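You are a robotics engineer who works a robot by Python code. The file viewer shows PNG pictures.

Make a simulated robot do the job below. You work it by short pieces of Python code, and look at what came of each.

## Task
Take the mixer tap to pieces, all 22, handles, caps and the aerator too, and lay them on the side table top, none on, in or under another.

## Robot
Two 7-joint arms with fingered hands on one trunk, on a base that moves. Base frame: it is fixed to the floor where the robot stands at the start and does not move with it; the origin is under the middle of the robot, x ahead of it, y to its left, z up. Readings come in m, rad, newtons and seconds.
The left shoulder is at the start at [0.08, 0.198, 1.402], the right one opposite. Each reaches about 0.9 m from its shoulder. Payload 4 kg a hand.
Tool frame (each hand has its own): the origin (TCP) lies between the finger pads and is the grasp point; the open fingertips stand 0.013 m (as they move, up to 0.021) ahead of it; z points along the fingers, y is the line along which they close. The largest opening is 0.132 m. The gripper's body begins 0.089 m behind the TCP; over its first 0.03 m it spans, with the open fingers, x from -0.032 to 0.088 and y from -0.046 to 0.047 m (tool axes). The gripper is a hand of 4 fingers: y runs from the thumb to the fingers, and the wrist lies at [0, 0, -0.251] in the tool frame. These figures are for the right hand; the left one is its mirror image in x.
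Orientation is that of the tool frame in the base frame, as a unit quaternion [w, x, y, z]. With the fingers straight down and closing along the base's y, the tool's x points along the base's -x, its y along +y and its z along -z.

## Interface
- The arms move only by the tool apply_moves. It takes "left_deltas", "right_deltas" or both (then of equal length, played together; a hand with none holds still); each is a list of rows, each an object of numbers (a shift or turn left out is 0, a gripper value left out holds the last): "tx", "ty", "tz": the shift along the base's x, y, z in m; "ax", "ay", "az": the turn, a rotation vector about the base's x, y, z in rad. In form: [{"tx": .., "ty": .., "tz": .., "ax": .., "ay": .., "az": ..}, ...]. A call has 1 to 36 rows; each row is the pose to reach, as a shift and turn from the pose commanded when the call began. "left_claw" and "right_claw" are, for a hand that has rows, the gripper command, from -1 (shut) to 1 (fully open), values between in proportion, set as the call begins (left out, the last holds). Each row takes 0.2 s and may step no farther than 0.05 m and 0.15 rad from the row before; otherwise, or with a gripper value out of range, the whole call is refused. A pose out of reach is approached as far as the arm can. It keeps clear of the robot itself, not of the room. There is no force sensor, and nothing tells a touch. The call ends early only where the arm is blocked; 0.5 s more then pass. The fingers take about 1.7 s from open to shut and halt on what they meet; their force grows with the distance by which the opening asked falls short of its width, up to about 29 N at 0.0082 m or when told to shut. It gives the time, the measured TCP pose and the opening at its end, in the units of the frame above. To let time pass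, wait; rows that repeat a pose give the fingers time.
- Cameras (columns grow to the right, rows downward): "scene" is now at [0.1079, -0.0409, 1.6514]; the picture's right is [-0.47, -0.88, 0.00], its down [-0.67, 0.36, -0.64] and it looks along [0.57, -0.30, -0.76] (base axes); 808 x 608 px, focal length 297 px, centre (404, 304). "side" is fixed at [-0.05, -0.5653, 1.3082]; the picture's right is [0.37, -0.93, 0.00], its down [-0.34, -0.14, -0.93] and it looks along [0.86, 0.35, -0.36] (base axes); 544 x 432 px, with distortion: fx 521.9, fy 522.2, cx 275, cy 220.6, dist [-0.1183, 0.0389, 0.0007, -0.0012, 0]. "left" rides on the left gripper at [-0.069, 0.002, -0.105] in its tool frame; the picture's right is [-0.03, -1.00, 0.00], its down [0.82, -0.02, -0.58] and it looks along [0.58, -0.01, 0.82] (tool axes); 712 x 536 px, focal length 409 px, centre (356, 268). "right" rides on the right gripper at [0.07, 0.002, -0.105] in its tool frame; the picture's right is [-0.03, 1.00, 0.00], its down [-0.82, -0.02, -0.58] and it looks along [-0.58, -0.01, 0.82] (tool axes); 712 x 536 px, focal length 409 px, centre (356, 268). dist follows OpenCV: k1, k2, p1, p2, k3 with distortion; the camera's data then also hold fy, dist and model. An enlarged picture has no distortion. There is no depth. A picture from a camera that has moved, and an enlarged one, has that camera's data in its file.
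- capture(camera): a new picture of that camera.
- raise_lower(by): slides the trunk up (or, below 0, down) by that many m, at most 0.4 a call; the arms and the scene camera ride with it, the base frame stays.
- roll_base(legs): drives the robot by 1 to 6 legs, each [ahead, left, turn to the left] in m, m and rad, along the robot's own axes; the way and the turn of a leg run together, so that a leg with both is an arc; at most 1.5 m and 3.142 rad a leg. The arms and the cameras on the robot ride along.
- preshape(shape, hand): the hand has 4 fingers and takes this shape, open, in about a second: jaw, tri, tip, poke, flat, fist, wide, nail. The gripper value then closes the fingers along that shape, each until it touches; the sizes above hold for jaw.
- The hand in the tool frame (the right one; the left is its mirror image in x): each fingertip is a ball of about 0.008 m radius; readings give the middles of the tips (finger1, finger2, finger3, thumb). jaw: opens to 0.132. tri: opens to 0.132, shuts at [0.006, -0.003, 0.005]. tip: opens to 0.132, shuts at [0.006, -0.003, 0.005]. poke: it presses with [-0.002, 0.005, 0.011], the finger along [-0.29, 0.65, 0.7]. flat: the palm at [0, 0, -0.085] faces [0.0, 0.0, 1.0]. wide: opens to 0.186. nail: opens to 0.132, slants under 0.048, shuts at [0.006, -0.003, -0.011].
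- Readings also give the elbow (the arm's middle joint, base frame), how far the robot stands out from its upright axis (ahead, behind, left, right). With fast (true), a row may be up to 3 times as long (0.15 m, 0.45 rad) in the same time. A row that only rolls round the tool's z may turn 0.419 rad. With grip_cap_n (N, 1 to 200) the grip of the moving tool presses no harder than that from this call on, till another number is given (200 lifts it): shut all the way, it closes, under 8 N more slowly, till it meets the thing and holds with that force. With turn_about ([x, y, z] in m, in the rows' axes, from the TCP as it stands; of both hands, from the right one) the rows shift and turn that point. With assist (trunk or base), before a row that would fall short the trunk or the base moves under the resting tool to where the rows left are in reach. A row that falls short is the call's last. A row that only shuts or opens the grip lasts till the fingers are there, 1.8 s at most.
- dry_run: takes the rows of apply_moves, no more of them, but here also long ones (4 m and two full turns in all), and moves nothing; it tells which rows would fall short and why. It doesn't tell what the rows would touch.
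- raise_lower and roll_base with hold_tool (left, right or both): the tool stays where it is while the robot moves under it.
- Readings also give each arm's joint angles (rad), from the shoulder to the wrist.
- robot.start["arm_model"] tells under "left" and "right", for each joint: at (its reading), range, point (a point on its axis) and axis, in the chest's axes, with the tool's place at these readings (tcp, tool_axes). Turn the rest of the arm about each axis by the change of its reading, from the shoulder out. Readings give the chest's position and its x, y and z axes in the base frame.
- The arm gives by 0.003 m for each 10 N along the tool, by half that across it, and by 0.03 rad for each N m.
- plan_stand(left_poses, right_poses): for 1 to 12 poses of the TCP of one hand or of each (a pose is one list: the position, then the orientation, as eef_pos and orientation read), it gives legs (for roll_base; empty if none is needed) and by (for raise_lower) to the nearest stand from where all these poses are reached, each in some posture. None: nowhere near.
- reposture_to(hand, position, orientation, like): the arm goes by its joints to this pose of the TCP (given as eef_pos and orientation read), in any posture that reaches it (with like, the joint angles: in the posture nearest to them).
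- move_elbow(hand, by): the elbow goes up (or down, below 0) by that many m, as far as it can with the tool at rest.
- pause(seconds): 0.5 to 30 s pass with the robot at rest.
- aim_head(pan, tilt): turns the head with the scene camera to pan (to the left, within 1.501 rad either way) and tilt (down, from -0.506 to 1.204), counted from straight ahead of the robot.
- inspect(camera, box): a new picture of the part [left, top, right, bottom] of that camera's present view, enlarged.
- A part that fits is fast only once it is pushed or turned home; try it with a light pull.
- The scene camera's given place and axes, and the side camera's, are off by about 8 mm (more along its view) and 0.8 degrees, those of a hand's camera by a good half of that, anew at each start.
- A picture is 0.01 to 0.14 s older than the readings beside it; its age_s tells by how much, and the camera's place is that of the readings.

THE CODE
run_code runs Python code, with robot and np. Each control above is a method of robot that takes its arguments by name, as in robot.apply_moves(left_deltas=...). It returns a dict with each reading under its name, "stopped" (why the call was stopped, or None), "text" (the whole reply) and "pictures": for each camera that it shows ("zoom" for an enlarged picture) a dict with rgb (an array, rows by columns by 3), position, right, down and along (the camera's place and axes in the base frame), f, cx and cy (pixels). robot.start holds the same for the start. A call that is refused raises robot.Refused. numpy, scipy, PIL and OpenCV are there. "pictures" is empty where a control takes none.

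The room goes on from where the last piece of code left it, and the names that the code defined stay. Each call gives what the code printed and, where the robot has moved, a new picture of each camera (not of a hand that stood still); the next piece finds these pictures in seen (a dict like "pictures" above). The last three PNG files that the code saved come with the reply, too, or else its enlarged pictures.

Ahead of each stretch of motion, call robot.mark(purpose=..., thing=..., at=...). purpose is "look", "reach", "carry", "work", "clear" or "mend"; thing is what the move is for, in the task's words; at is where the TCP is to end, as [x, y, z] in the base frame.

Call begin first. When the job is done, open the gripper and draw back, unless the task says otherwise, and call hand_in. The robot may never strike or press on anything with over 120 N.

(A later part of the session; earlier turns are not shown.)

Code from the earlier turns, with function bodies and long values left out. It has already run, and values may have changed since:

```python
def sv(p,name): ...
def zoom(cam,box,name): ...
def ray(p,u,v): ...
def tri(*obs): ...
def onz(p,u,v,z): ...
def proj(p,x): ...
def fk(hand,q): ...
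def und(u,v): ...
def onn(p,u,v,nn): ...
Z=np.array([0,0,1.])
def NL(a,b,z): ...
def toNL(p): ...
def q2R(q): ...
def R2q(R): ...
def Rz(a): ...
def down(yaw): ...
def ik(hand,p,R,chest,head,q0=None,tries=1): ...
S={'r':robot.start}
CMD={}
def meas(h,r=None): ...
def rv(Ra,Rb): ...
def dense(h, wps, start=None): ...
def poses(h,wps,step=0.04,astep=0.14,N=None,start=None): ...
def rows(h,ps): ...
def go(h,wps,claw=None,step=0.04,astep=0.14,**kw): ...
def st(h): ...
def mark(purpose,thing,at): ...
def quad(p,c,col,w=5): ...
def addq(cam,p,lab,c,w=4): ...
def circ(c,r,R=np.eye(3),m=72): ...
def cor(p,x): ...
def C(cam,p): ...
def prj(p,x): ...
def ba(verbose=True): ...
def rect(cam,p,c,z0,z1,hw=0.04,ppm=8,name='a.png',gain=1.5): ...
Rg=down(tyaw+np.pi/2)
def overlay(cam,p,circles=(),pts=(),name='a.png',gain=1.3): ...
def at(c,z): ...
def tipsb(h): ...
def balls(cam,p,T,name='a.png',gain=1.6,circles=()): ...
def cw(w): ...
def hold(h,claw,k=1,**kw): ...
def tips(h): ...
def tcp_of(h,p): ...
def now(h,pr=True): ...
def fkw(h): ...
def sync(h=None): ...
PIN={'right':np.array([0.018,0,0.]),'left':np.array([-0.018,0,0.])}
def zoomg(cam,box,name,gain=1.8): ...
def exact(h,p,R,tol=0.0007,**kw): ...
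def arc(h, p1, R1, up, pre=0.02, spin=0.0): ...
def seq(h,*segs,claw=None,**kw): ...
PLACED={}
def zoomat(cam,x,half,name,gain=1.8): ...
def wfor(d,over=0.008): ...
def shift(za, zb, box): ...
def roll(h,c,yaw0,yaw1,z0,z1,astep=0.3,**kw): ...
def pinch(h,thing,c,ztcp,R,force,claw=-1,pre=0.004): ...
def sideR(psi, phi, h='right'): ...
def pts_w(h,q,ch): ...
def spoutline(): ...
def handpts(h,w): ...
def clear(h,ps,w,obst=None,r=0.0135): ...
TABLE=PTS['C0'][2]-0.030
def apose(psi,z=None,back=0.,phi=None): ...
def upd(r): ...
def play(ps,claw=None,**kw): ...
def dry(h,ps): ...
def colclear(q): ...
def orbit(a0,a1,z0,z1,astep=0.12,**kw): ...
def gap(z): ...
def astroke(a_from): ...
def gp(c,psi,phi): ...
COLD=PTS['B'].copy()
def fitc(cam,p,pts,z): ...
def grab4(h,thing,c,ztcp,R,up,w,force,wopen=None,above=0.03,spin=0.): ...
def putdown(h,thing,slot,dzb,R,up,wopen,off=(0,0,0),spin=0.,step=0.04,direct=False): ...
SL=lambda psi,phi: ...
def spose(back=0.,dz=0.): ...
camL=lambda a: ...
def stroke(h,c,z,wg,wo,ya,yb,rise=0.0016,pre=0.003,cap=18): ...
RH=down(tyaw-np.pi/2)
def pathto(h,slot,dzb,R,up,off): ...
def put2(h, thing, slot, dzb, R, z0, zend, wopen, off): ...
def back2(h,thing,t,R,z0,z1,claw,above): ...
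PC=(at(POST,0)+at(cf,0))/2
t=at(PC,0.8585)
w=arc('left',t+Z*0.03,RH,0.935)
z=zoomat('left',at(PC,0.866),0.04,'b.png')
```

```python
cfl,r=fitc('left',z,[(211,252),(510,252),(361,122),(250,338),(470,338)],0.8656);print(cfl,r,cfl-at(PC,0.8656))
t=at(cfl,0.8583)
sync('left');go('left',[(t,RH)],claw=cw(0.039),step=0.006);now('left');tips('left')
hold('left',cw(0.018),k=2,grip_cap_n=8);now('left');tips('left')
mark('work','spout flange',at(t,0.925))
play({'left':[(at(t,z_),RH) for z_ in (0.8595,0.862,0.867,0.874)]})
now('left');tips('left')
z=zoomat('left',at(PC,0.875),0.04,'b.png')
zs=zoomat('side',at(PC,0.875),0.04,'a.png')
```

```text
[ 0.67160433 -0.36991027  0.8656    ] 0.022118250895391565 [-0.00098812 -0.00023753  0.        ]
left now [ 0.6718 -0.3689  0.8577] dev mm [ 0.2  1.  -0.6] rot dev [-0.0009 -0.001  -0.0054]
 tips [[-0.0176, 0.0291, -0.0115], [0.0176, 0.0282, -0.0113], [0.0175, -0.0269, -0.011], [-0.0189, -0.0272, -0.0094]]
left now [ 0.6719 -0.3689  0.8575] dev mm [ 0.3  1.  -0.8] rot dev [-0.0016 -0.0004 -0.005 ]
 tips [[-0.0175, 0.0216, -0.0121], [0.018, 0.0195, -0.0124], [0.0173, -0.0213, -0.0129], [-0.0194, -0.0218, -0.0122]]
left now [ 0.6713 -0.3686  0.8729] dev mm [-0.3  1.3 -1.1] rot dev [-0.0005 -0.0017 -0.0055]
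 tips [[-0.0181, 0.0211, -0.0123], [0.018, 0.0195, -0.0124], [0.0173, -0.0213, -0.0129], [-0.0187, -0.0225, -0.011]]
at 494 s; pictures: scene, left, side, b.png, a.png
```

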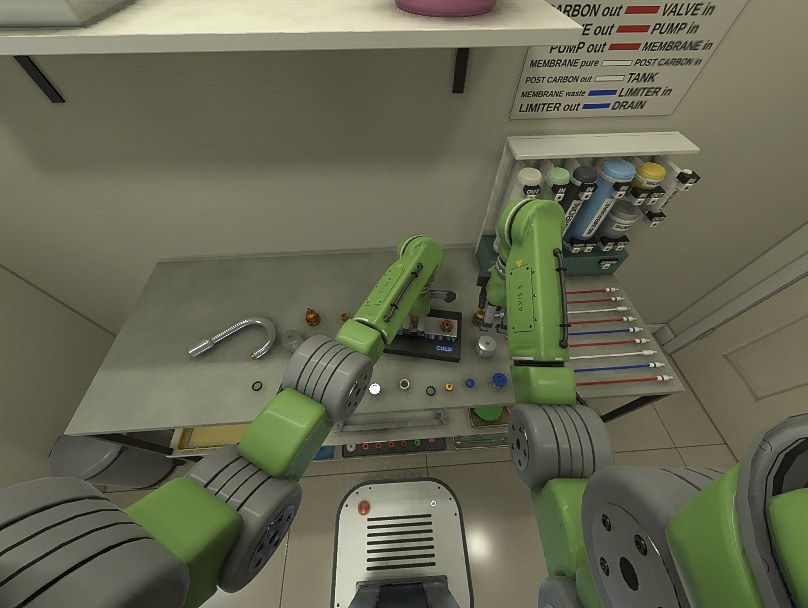

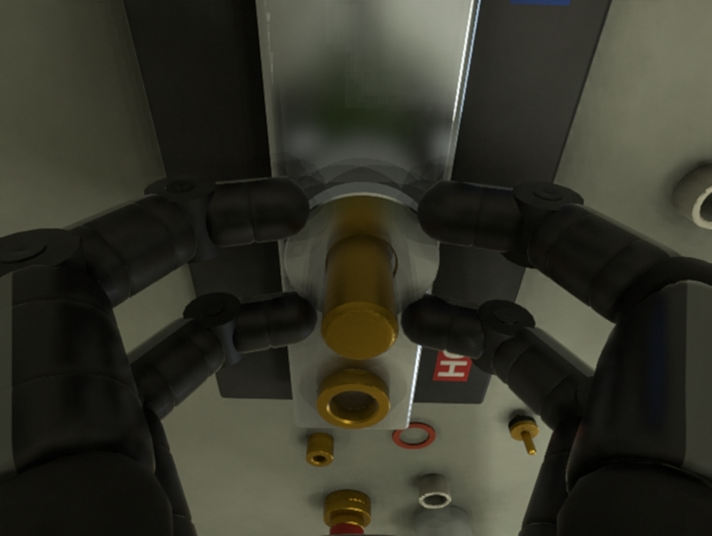

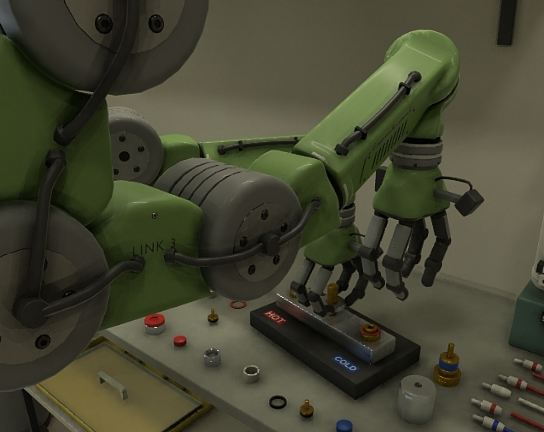

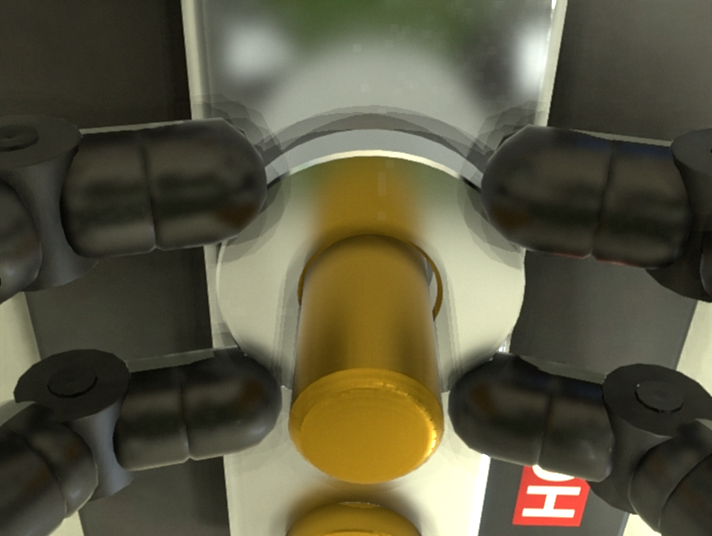

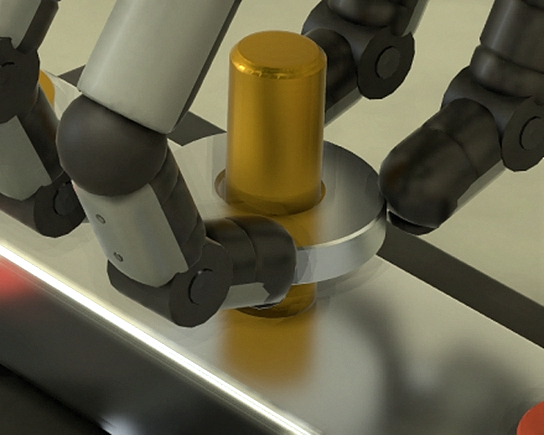

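```python
play({'left':[(at(t,z_),RH) for z_ in (0.883,0.893,0.903,0.913,0.924)]})
now('left');tips('left')
zs=zoomat('side',at(PC,0.89),0.055,'a.png')
for s in [(0.615,0.19),(0.625,0.19)]:
    tgt,ps=pathto('left',NL(*s,TABLE),0.001,RH,0.924,(0,0,0))
    r=robot.dry_run(left_deltas=rows('left',ps));print(s,len(ps),r['text'][:900])
```

```text
left now [ 0.6718 -0.3699  0.9233] dev mm [ 0.2 -0.  -0.7] rot dev [-0.0009 -0.0024 -0.0054]
 tips [[-0.0181, 0.0211, -0.0123], [0.018, 0.0195, -0.0124], [0.0173, -0.0213, -0.0129], [-0.0187, -0.0225, -0.011]]
(0.615, 0.19) 12 every row is in reach
left fingertips at the last pose, as now bent (base frame): [[0.653, -0.037, 0.814], [0.67, -0.005, 0.814], [0.634, 0.015, 0.814], [0.615, -0.017, 0.813]]
(0.625, 0.19) 12 every row is in reach
left fingertips at the last pose, as now bent (base frame): [[0.662, -0.04, 0.814], [0.679, -0.009, 0.814], [0.644, 0.012, 0.814], [0.625, -0.02, 0.813]]
at 496 s; pictures: scene, left, side, a.png
```

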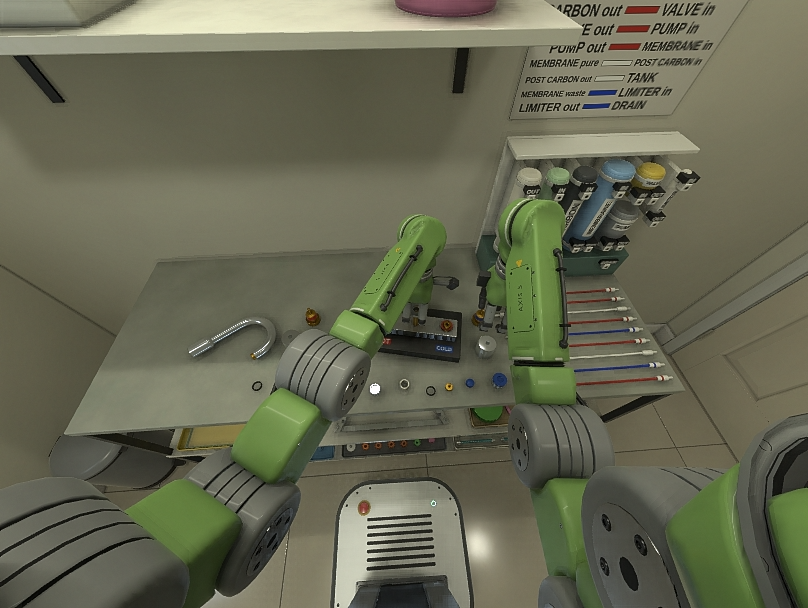

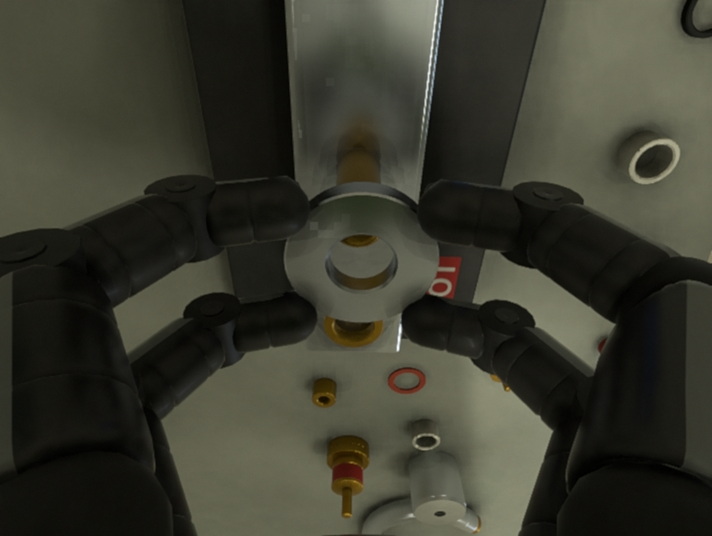

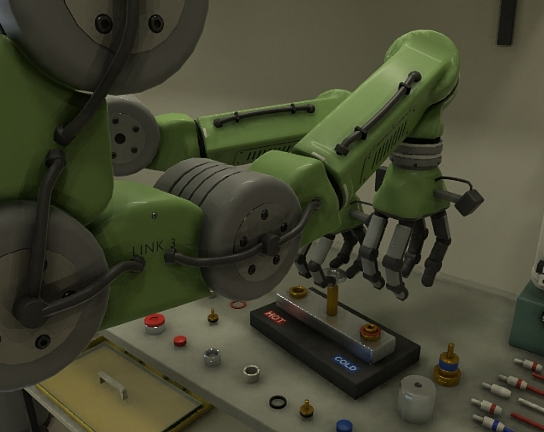

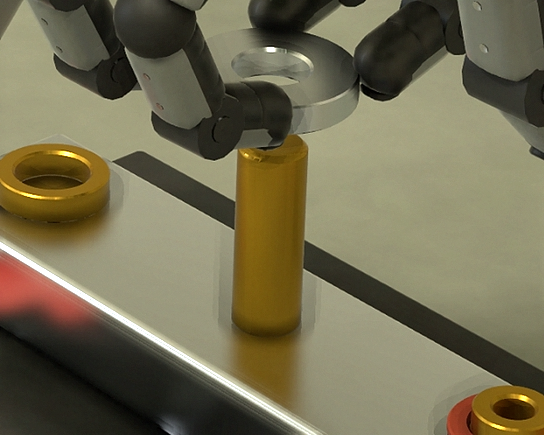

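```python
slot=NL(0.615,0.195,TABLE);PLACED['spout flange']=slot
tgt=at(slot,TABLE+0.001)
mark('carry','spout flange',tgt)
p0=CMD['left'][0];u=tgt-p0;u[2]=0;u/=np.linalg.norm(u)
w=[(at(tgt-u*0.03,0.918),RH),(at(tgt-u*0.008,0.908),RH),(at(tgt,0.885),RH),(at(tgt,0.86),RH)]
go('left',w,step=0.028);now('left');tips('left')
```

```text
STOPPED: stopped in row 14 (left hand): the arm was blocked (arm near the robot's body); the commanded pose is now the measured one
Traceback (most recent call last):
  File "code140", line 6, in <module>
    go('left',w,step=0.028);now('left');tips('left')
    ~~^^^^^^^^^^^^^^^^^^^^^
  File "code8", line 48, in go
    return play({h:poses(h,wps,step,astep)},None if claw is None else {h:claw},**kw)
  File "code58", line 17, in play
    raise RuntimeError('move ended early')
RuntimeError: move ended early
at 499 s; pictures: scene, left, side
```

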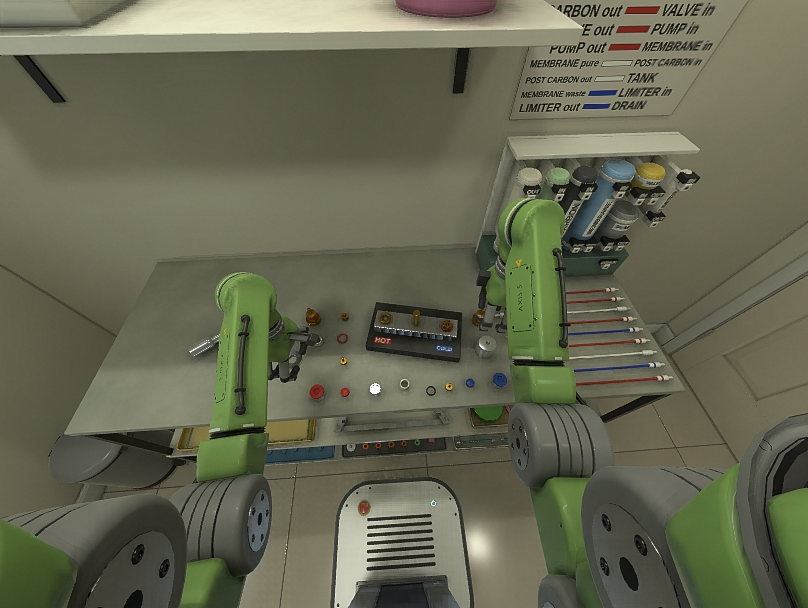

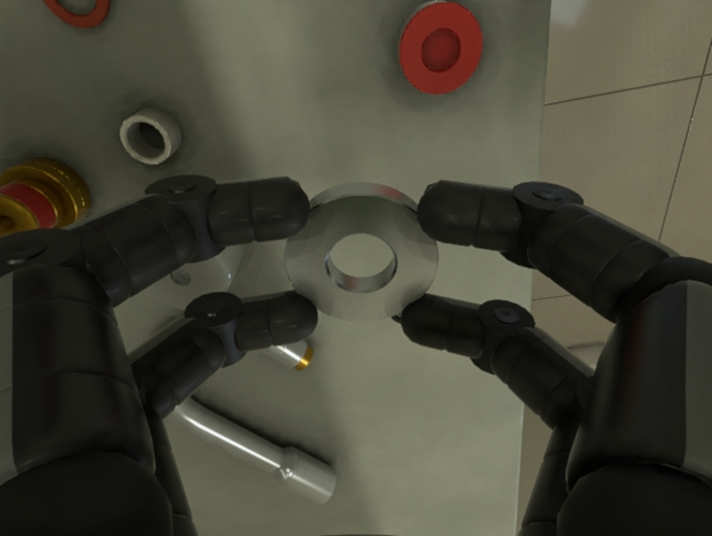

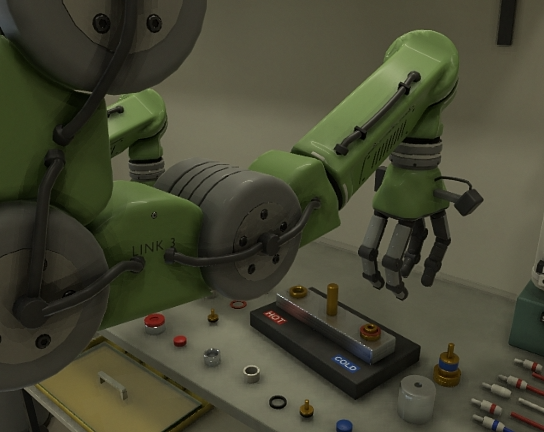

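```python
print(S['r']['text'][:1600]);st('left');now('left');print(toNL(CMD['left'][0]),toNL(np.array(S['r']['left_elbow'])),toNL(np.array(S['r']['chest position'])))
```

```text
t: 498.7
left_eef_pos: [0.6487, -0.0468, 0.9178]
left_orientation: [0.004, 0.864, 0.503, -0.001]
left_gripper_width: 0.0277
left_shape: nail
left_fingertips: [[-0.0181, 0.0211, -0.0123], [0.018, 0.0195, -0.0124], [0.0173, -0.0213, -0.0129], [-0.0191, -0.0223, -0.0117]]
left_joint angles: [0.094, -0.763, 1.681, 0.88, 0.815, -2.251, 0.517]
left_elbow: [0.3482, 0.0228, 1.1385]
right_eef_pos: [0.5513, -0.4935, 1.0065]
right_orientation: [0.001, -0.506, 0.863, 0.002]
right_gripper_width: 0.0365
right_shape: jaw
right_fingertips: [[0.018, 0.0256, 0.0048], [-0.0179, 0.026, 0.0052], [-0.0185, -0.0259, 0.0052], [0.0175, -0.0247, 0.0051]]
right_joint angles: [0.073, -0.429, 1.682, 0.763, 1.988, 2.707, -1.037]
right_elbow: [0.2807, -0.3795, 1.1617]
left joints allow a turn about the tool's z of: [4.014, -2.443]
trunk travel left (down, up): [-0.74, 0.1]
robot x, y, heading: [0.1707, -0.1272, -0.318]
stands out: [0.54, 0.275, 0.291, 0.321]
chest position: [0.1736, -0.1324, 1.3319]
chest axes: [[0.9495, -0.3139, -0.002], [0.3139, 0.9495, 0.0004], [0.0018, -0.001, 1.0]]
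head pan, tilt: [-0.051, 0.949]
stopped in row 14 (left hand): the arm was blocked (arm near the robot's body); the commanded pose is now the measured one
left t 498.7 pos [ 0.6487 -0.0468  0.9178] NL [0.6308 0.1584 0.9178] dev mm [-0.8  1.1  0.1] rot dev [-0.004 -0.002  0.004] w 0.0277 q [0.094, -0.763, 1.681, 0.88, 0.815, -2.251, 0.517]
left now [ 0.6495 -0.0479  0.9177] dev mm [0. 0. 0.] rot dev [0. 0. 0.]
[0.6319 0.1576 0.9177] [0.3236 0.1305 1.1385] [ 0.2063 -0.0715  1.3319]
at 499 s; pictures: none, as the robot has not moved
```

```python
mark('mend','spout flange',CMD['left'][0])
r=robot.move_elbow(hand='left',by=0.03);S['r']=r;print(r['stopped'],r['left_joint angles'],toNL(np.array(r['left_elbow'])))
sync('left');now('left')
ps=poses('left',[(at(tgt,0.875),RH),(tgt,RH)],0.025);print(dry('left',ps))
```

```text
None [0.094, -0.763, 1.681, 0.88, 0.815, -2.251, 0.517] [0.3236 0.1305 1.1385]
left now [ 0.6491 -0.0474  0.918 ] dev mm [0. 0. 0.] rot dev [0. 0. 0.]
every row is in reach
at 499 s; pictures: scene, side
```

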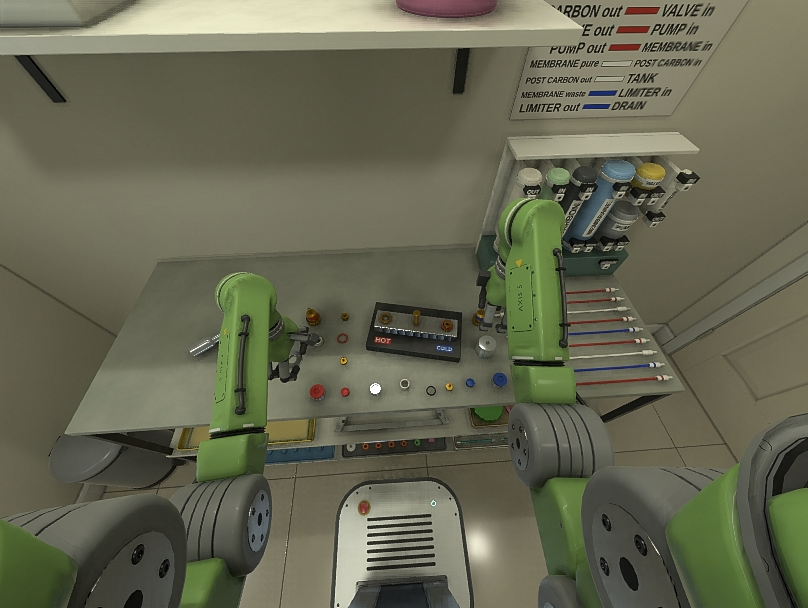

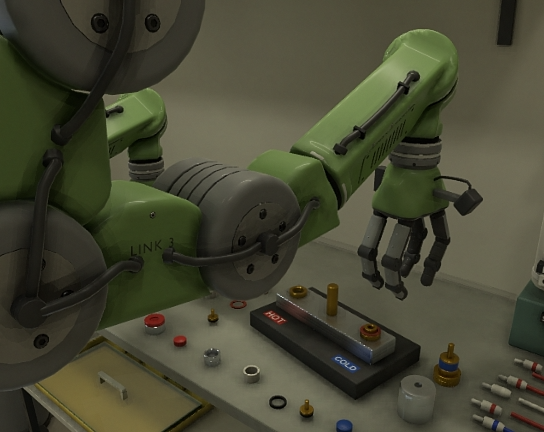

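```python
print(r['text'][-400:])
slot=NL(0.622,0.195,TABLE);PLACED['spout flange']=slot
tgt=at(slot,TABLE+0.001)
mark('carry','spout flange',tgt)
go('left',[(NL(0.63,0.18,0.875),RH),(at(tgt,0.845),RH)],step=0.012);now('left');st('left');print(toNL(np.array(S['r']['left_elbow'])))
```

```text
joint angles: [0.073, -0.429, 1.682, 0.763, 1.988, 2.707, -1.037]
right_elbow: [0.2807, -0.3795, 1.1617]
trunk travel left (down, up): [-0.74, 0.1]
robot x, y, heading: [0.1707, -0.1272, -0.318]
stands out: [0.539, 0.275, 0.291, 0.32]
chest position: [0.1742, -0.1313, 1.3307]
chest axes: [[0.9495, -0.3138, -0.0015], [0.3138, 0.9495, -0.0001], [0.0014, -0.0003, 1.0]]
head pan, tilt: [-0.051, 0.949]
STOPPED: stopped in row 5 (left hand): the arm was blocked (arm near the robot's body); the commanded pose is now the measured one
Traceback (most recent call last):
  File "code143", line 5, in <module>
    go('left',[(NL(0.63,0.18,0.875),RH),(at(tgt,0.845),RH)],step=0.012);now('left');st('left');print(toNL(np.array(S['r']['left_elbow'])))
    ~~^^^^^^^^^^^^^^^^^^^^^^^^^^^^^^^^^^^^^^^^^^^^^^^^^^^^^^^^^^^^^^^^^
  File "code8", line 48, in go
    return play({h:poses(h,wps,step,astep)},None if claw is None else {h:claw},**kw)
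  File "code58", line 17, in play
    raise RuntimeError('move ended early')
RuntimeError: move ended early
at 501 s; pictures: scene, left, side
```

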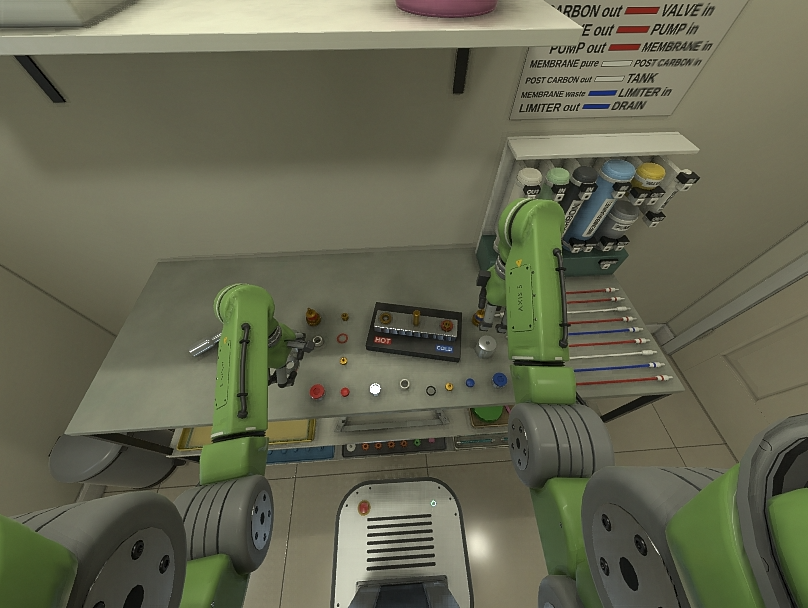

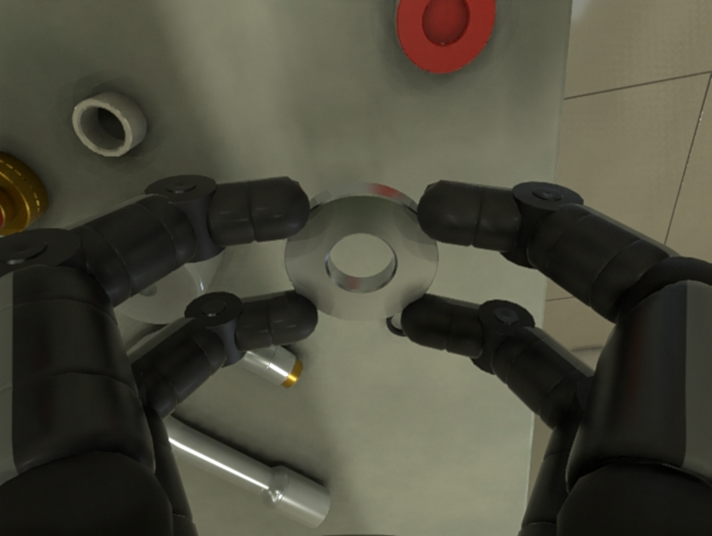

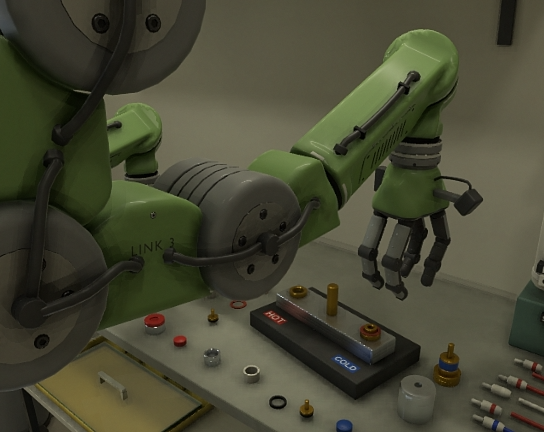

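```python
sync('left');st('left')
RF=Rz(-1.374)@RH
slot=NL(0.672,0.168,TABLE);PLACED['spout flange']=slot
tgt=at(slot,TABLE+0.001)
mark('carry','spout flange',tgt)
p0=CMD['left'][0];print(toNL(p0))
w=[(at(tgt,p0[2]+0.002),Rz(-0.35)@RH),(at(tgt,0.872),RF),(at(tgt,0.85),RF)]
ps=poses('left',w,0.015,0.14);print(len(ps),dry('left',ps))
play({'left':ps});now('left');tips('left');print(toNL(np.array(S['r']['left_elbow'])))
```

```text
left t 500.7 pos [ 0.6509 -0.0342  0.8907] NL [0.629  0.171  0.8907] dev mm [-0.2 -0.3 -0.6] rot dev [-0.002 -0.001  0.005] w 0.0277 q [0.134, -0.735, 1.597, 0.888, 0.768, -2.175, 0.429]
[0.629  0.1714 0.8913]
12 every row is in reach
left now [ 0.6922 -0.0517  0.8499] dev mm [ 1.3 -1.2 -0.1] rot dev [ 0.0007 -0.0013  0.0023]
 tips [[-0.0181, 0.0211, -0.0123], [0.018, 0.0195, -0.0124], [0.0181, -0.0205, -0.011], [-0.019, -0.0219, -0.0115]]
[0.3651 0.136  1.0876]
at 504 s; pictures: scene, left, side
```

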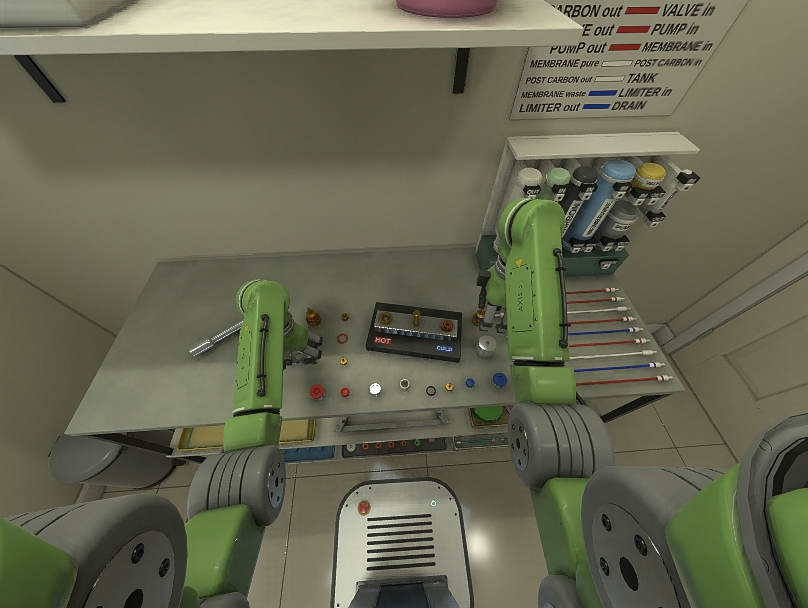

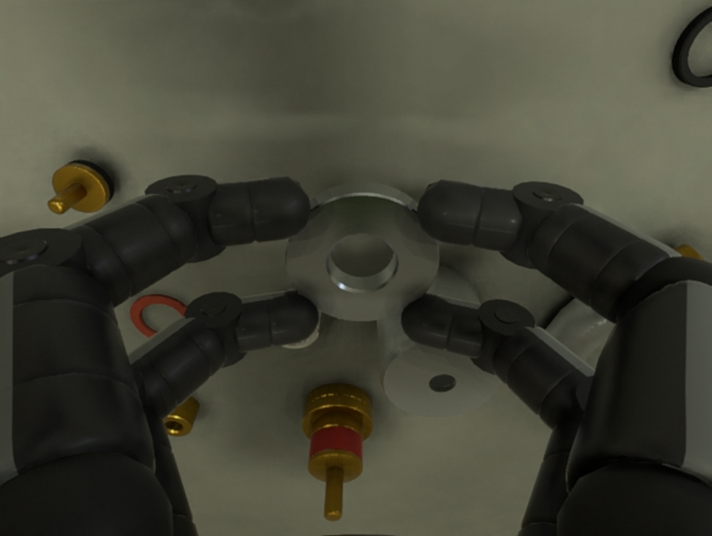

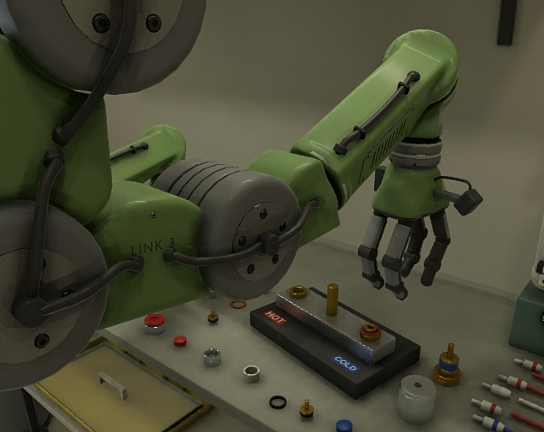

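```python
pic=seen['left'];q=C('left',pic)
sl=onz(q,442,383,0.849);print('sleeve',toNL(sl));print('plunger',toNL(onz(q,80,187,0.8145)))
assert toNL(sl)[0]-0.023-0.672-0.030>0.004
PLACED['hot sleeve']=at(sl,TABLE)
sync('left');go('left',[(tgt+Z*0.004,RF)],step=0.011);sync('left');go('left',[(at(CMD['left'][0],tgt[2]),RF)]);now('left');tips('left')
mark('clear','spout flange',at(tgt,0.92))
hold('left',cw(0.040));sync('left')
zoomat('left',slot,0.045,'b.png')
```

```text
sleeve [0.7349 0.2015 0.849 ]
plunger [0.6724 0.0639 0.8145]
left now [ 0.6903 -0.0497  0.805 ] dev mm [1.1 1.4 2.3] rot dev [0.0004 0.0004 0.0006]
 tips [[-0.0181, 0.0211, -0.0123], [0.018, 0.0195, -0.0124], [0.0181, -0.0205, -0.011], [-0.019, -0.0219, -0.0115]]
at 507 s; pictures: scene, left, side, b.png
```

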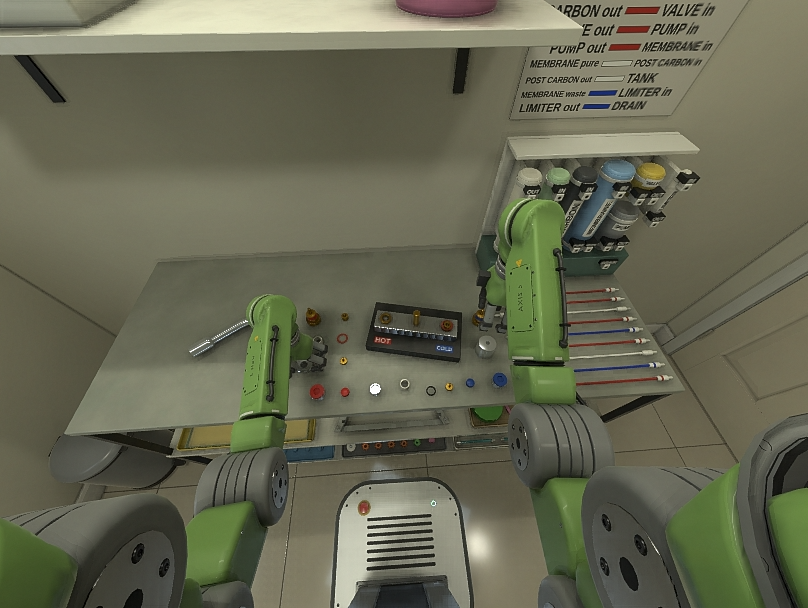

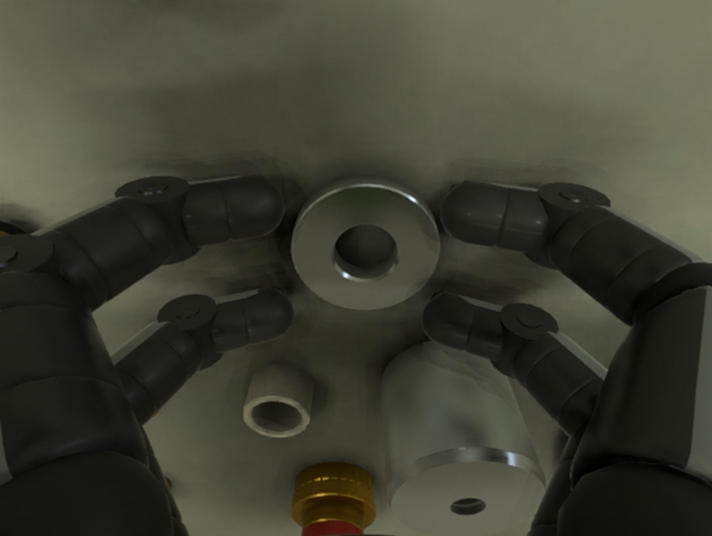

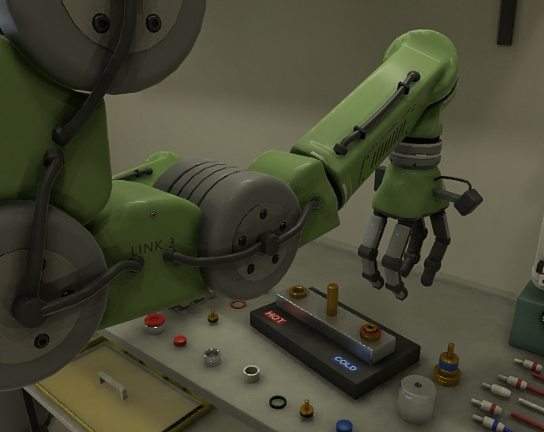

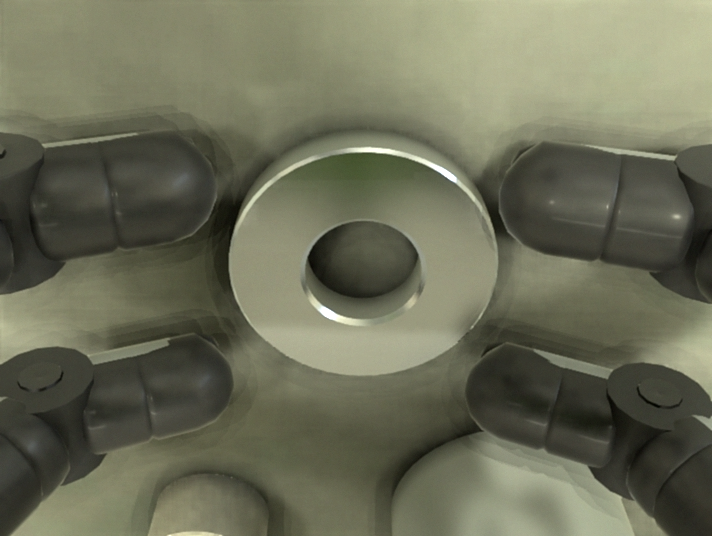

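```python
sync('left');p0=CMD['left'][0]
pk=NL(0.73,0.17,0.97)
mark('clear','spout flange',pk)
go('left',[(at(p0,0.875),RF),(NL(0.685,0.168,0.905),RF),(pk,RF)],step=0.025);now('left')
sync('right');st('right')
t=at(COLD,0.8725)
mark('reach','cold red washer',t)
p0=CMD['right'][0]
go('right',[(at(t,0.94),Rg),(t+Z*0.022,Rg)],step=0.03,claw=cw(0.036));now('right')
z=zoomat('right',at(COLD,0.868),0.03,'b.png')
```

```text
left now [ 0.7469 -0.0677  0.9735] dev mm [ 0.3 -1.   3.5] rot dev [-0.0005  0.0014 -0.0077]
right t 509.2 pos [ 0.5499 -0.4945  1.0073] NL [ 0.6769 -0.2978  1.0073] dev mm [-1.2 -0.8  1.4] rot dev [-0.001 -0.     0.001] w 0.0365 q [0.073, -0.433, 1.684, 0.766, 1.986, 2.709, -1.038]
right now [ 0.6287 -0.4437  0.8936] dev mm [-0.7 -0.2 -0.9] rot dev [-0.0014  0.0006 -0.001 ]
at 511 s; pictures: scene, right, left, side, b.png
```

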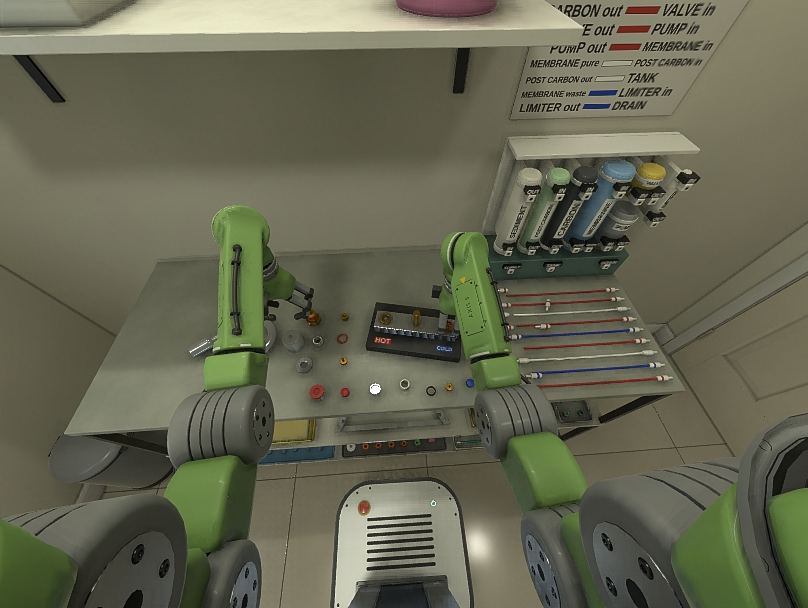

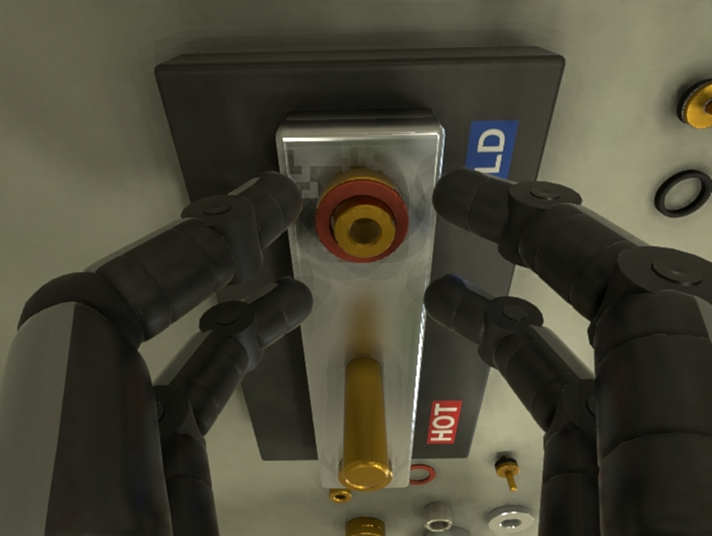

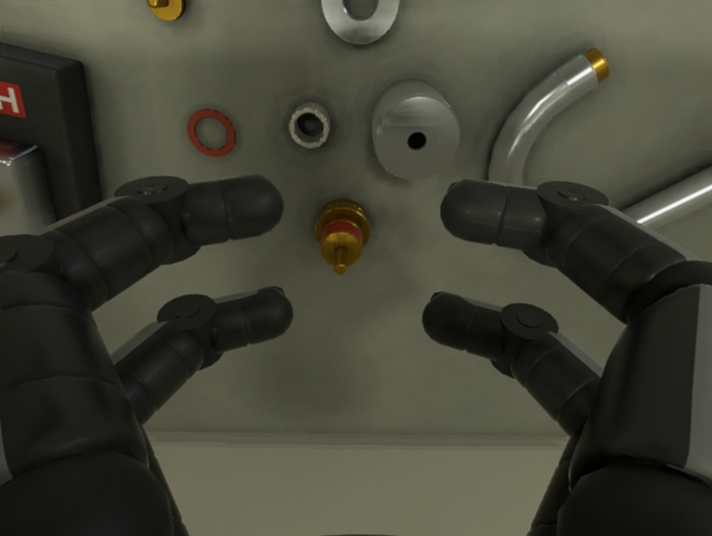

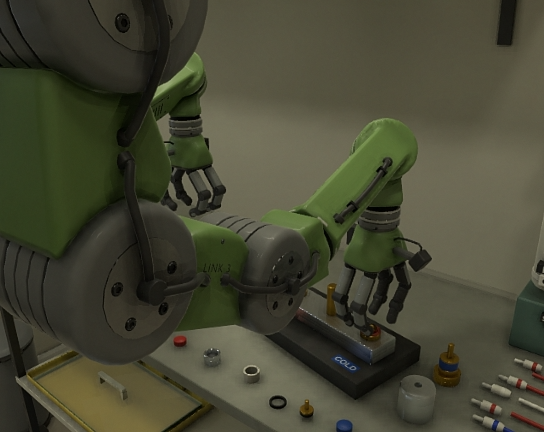

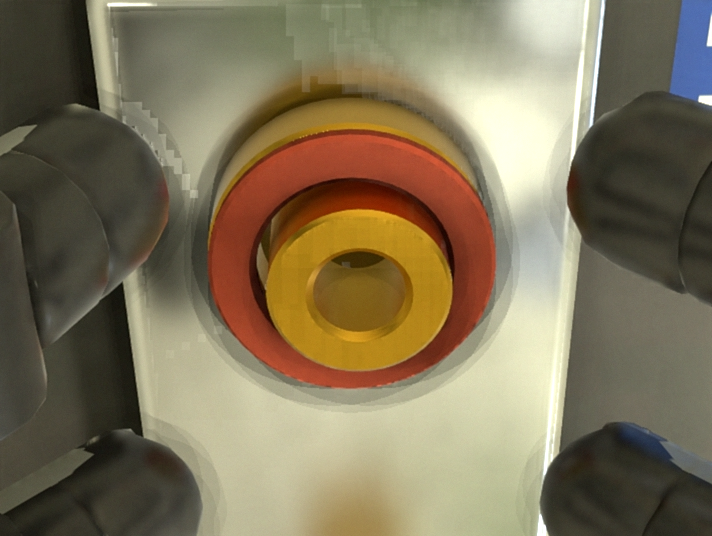

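```python
cwz,r=fitc('right',z,[(209,260),(496,260),(352,133),(352,388)],0.868);print(cwz,r,cwz-at(COLD,0.868))
csz,r=fitc('right',z,[(266,290),(453,290),(360,209),(360,370)],0.8745);print(csz,r,csz-at(COLD,0.8745))
t=at(cwz,0.8727)
sync('right');go('right',[(t+Z*0.004,Rg)],step=0.012,claw=cw(0.026));sync('right');go('right',[(t,Rg)]);now('right')
hold('right',-1,grip_cap_n=8);now('right');tips('right')
z=zoomat('right',at(COLD,0.868),0.03,'c.png')
mark('work','cold red washer',at(t,0.90))
play({'right':[(t+Z*d,Rg) for d in (0.003,0.008,0.015,0.022,0.028)]});now('right');tips('right')
z=zoomat('right',at(COLD,0.89),0.03,'b.png')
zs=zoomat('side',at(COLD,0.885),0.035,'a.png')
```

```text
[ 0.62978431 -0.44353581  0.868     ] 0.016119770901531893 [ 3.33775779e-04 -7.86659342e-05  0.00000000e+00]
[ 0.62887253 -0.44371484  0.8745    ] 0.010014347533353065 [-0.000578   -0.00025769  0.        ]
right now [ 0.6294 -0.4443  0.8744] dev mm [-0.4 -0.8  1.7] rot dev [0.0006 0.     0.0053]
right now [ 0.6292 -0.4444  0.8742] dev mm [-0.6 -0.8  1.5] rot dev [0.0002 0.0002 0.0054]
 tips [[0.0185, 0.0109, 0.0044], [-0.0179, 0.011, 0.005], [-0.0184, -0.0123, 0.0055], [0.0191, -0.0121, 0.0055]]
right now [ 0.6285 -0.4449  0.9026] dev mm [-1.2 -1.4  1.9] rot dev [-0.0016  0.0001  0.0065]
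 tips [[0.0173, 0.0044, 0.0026], [-0.0177, 0.0081, 0.003], [-0.0182, -0.005, 0.002], [0.0188, -0.0078, 0.0032]]
at 516 s; pictures: scene, right, side, c.png, b.png, a.png
```

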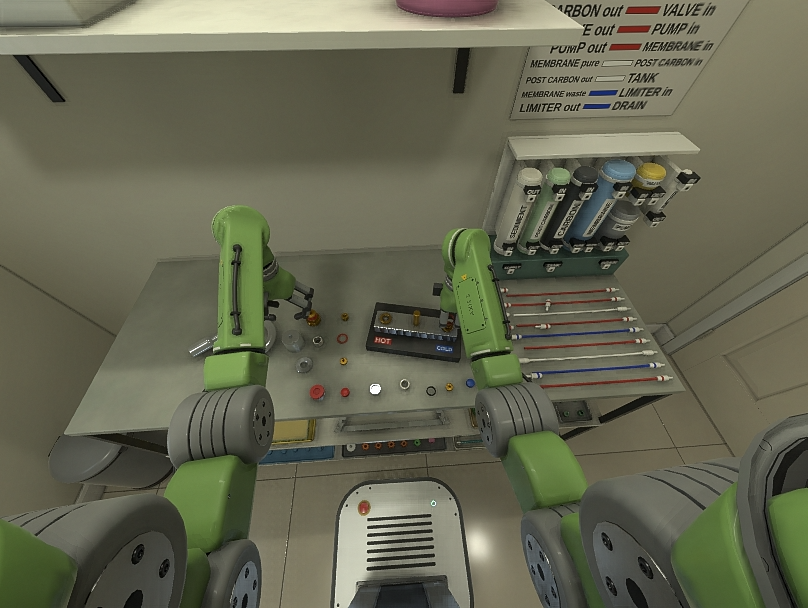

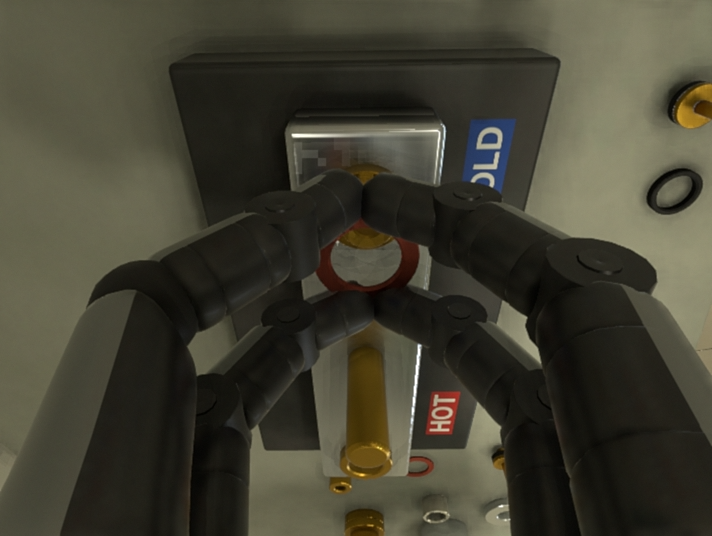

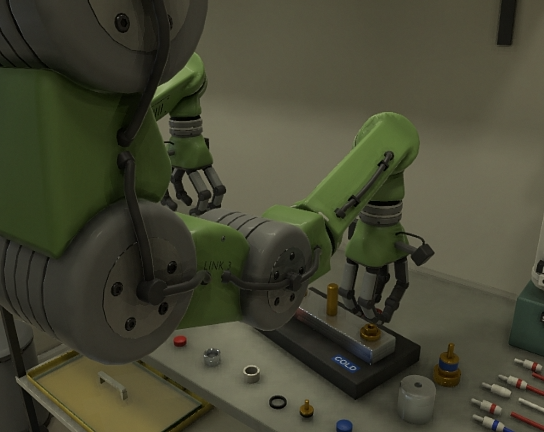

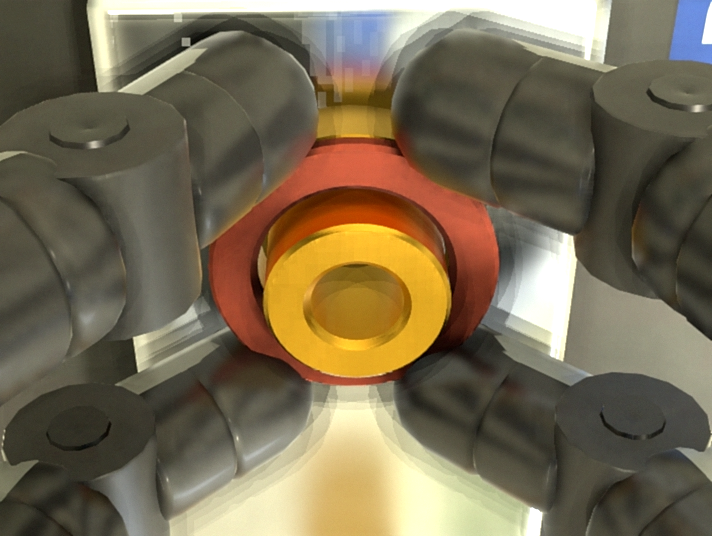

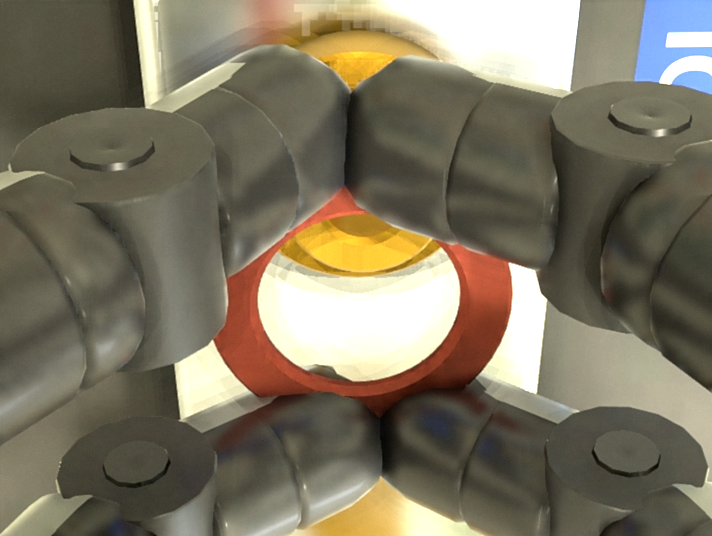

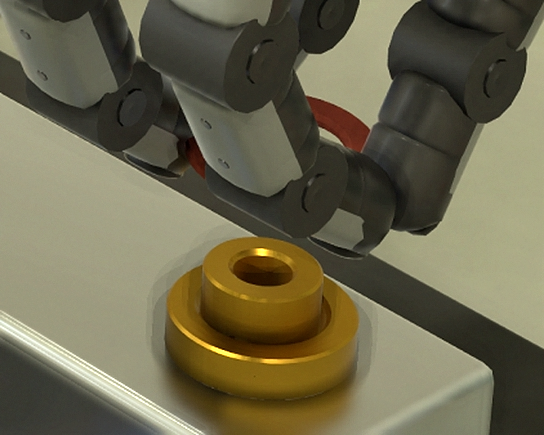

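```python
q=C('scene',seen['scene'])
zz=zoomg('scene',[440,120,600,300],'a.png',1.3)
print('purifier base front-left',toNL(onz(q,493,281,TABLE)),'front-right',toNL(onz(q,615,274,TABLE)))
for s in [(0.872,-0.275),(0.878,-0.24),(0.885,-0.20)]:
    tgt,ps=pathto('right',NL(*s,TABLE),0.014,Rg,0.903,(0,0,0))
    r=robot.dry_run(right_deltas=rows('right',ps));print(s,len(ps),r['text'].split('\n')[0][:300])
```

```text
purifier base front-left [ 0.9371 -0.4138  0.8017] front-right [ 0.9449 -0.8326  0.8017]
(0.872, -0.275) 6 every row is in reach
(0.878, -0.24) 6 every row is in reach
(0.885, -0.2) 6 right hand would fall short: row 6 (row 6: the arm is stretched; short by 0.022 m and 0.0 rad; the last pose is in reach with the trunk moved by -0.05 m; with assist the robot looks for a place from which the rows are in reach)
at 516 s; pictures: scene, side, a.png
```

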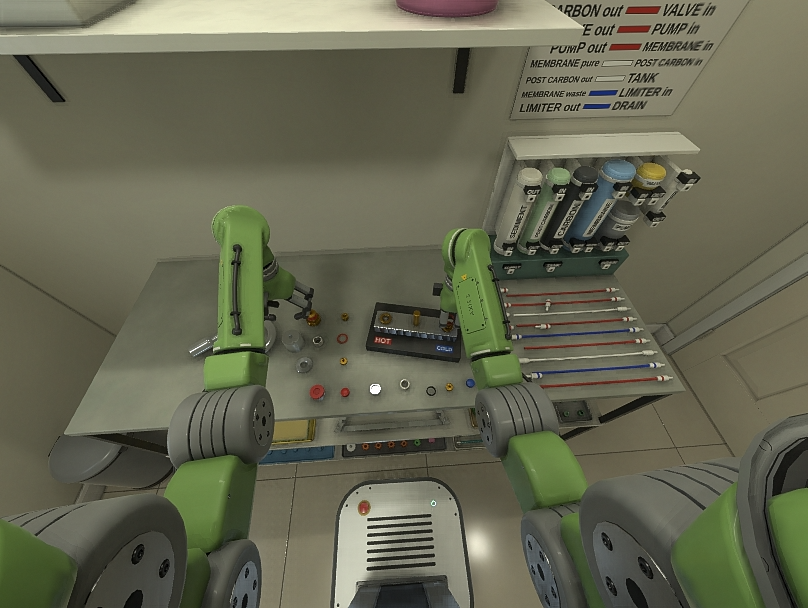

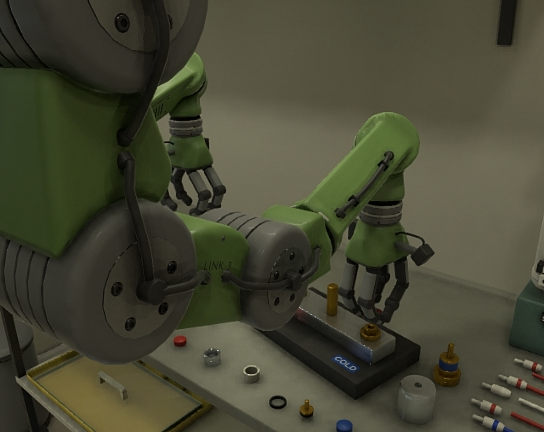

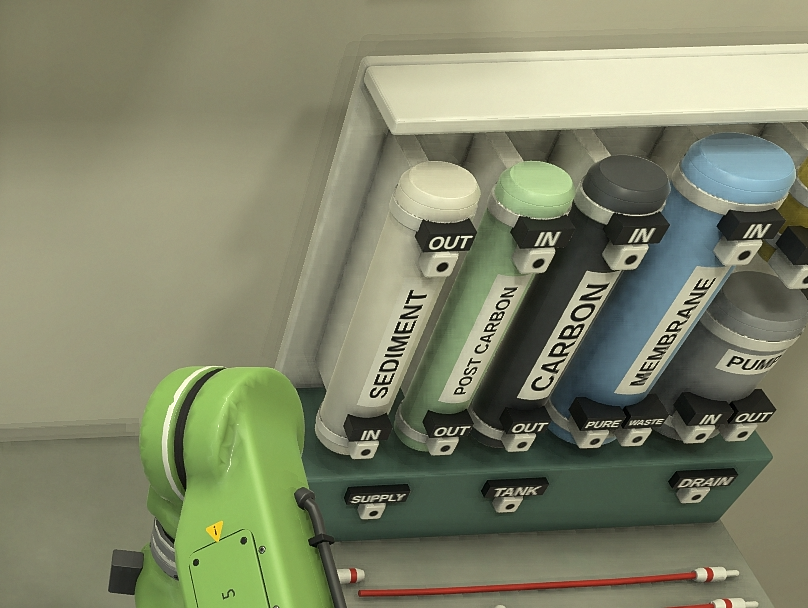

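```python
slot=NL(0.876,-0.238,TABLE)
putdown('right','cold red washer',slot,0.0145,Rg,0.903,0.032,step=0.025)
z=zoomat('right',slot,0.045,'c.png')
```

```text
right now [ 0.7566 -0.5015  0.8159] dev mm [-0.  -0.2 -0.4] rot dev [-0.0016  0.0015 -0.003 ]
 tips [[0.0179, 0.002, -0.0002], [-0.0177, 0.0052, 0.0026], [-0.0181, -0.0025, 0.0009], [0.0193, -0.0056, 0.0029]]
at 521 s; pictures: scene, right, side, c.png
```

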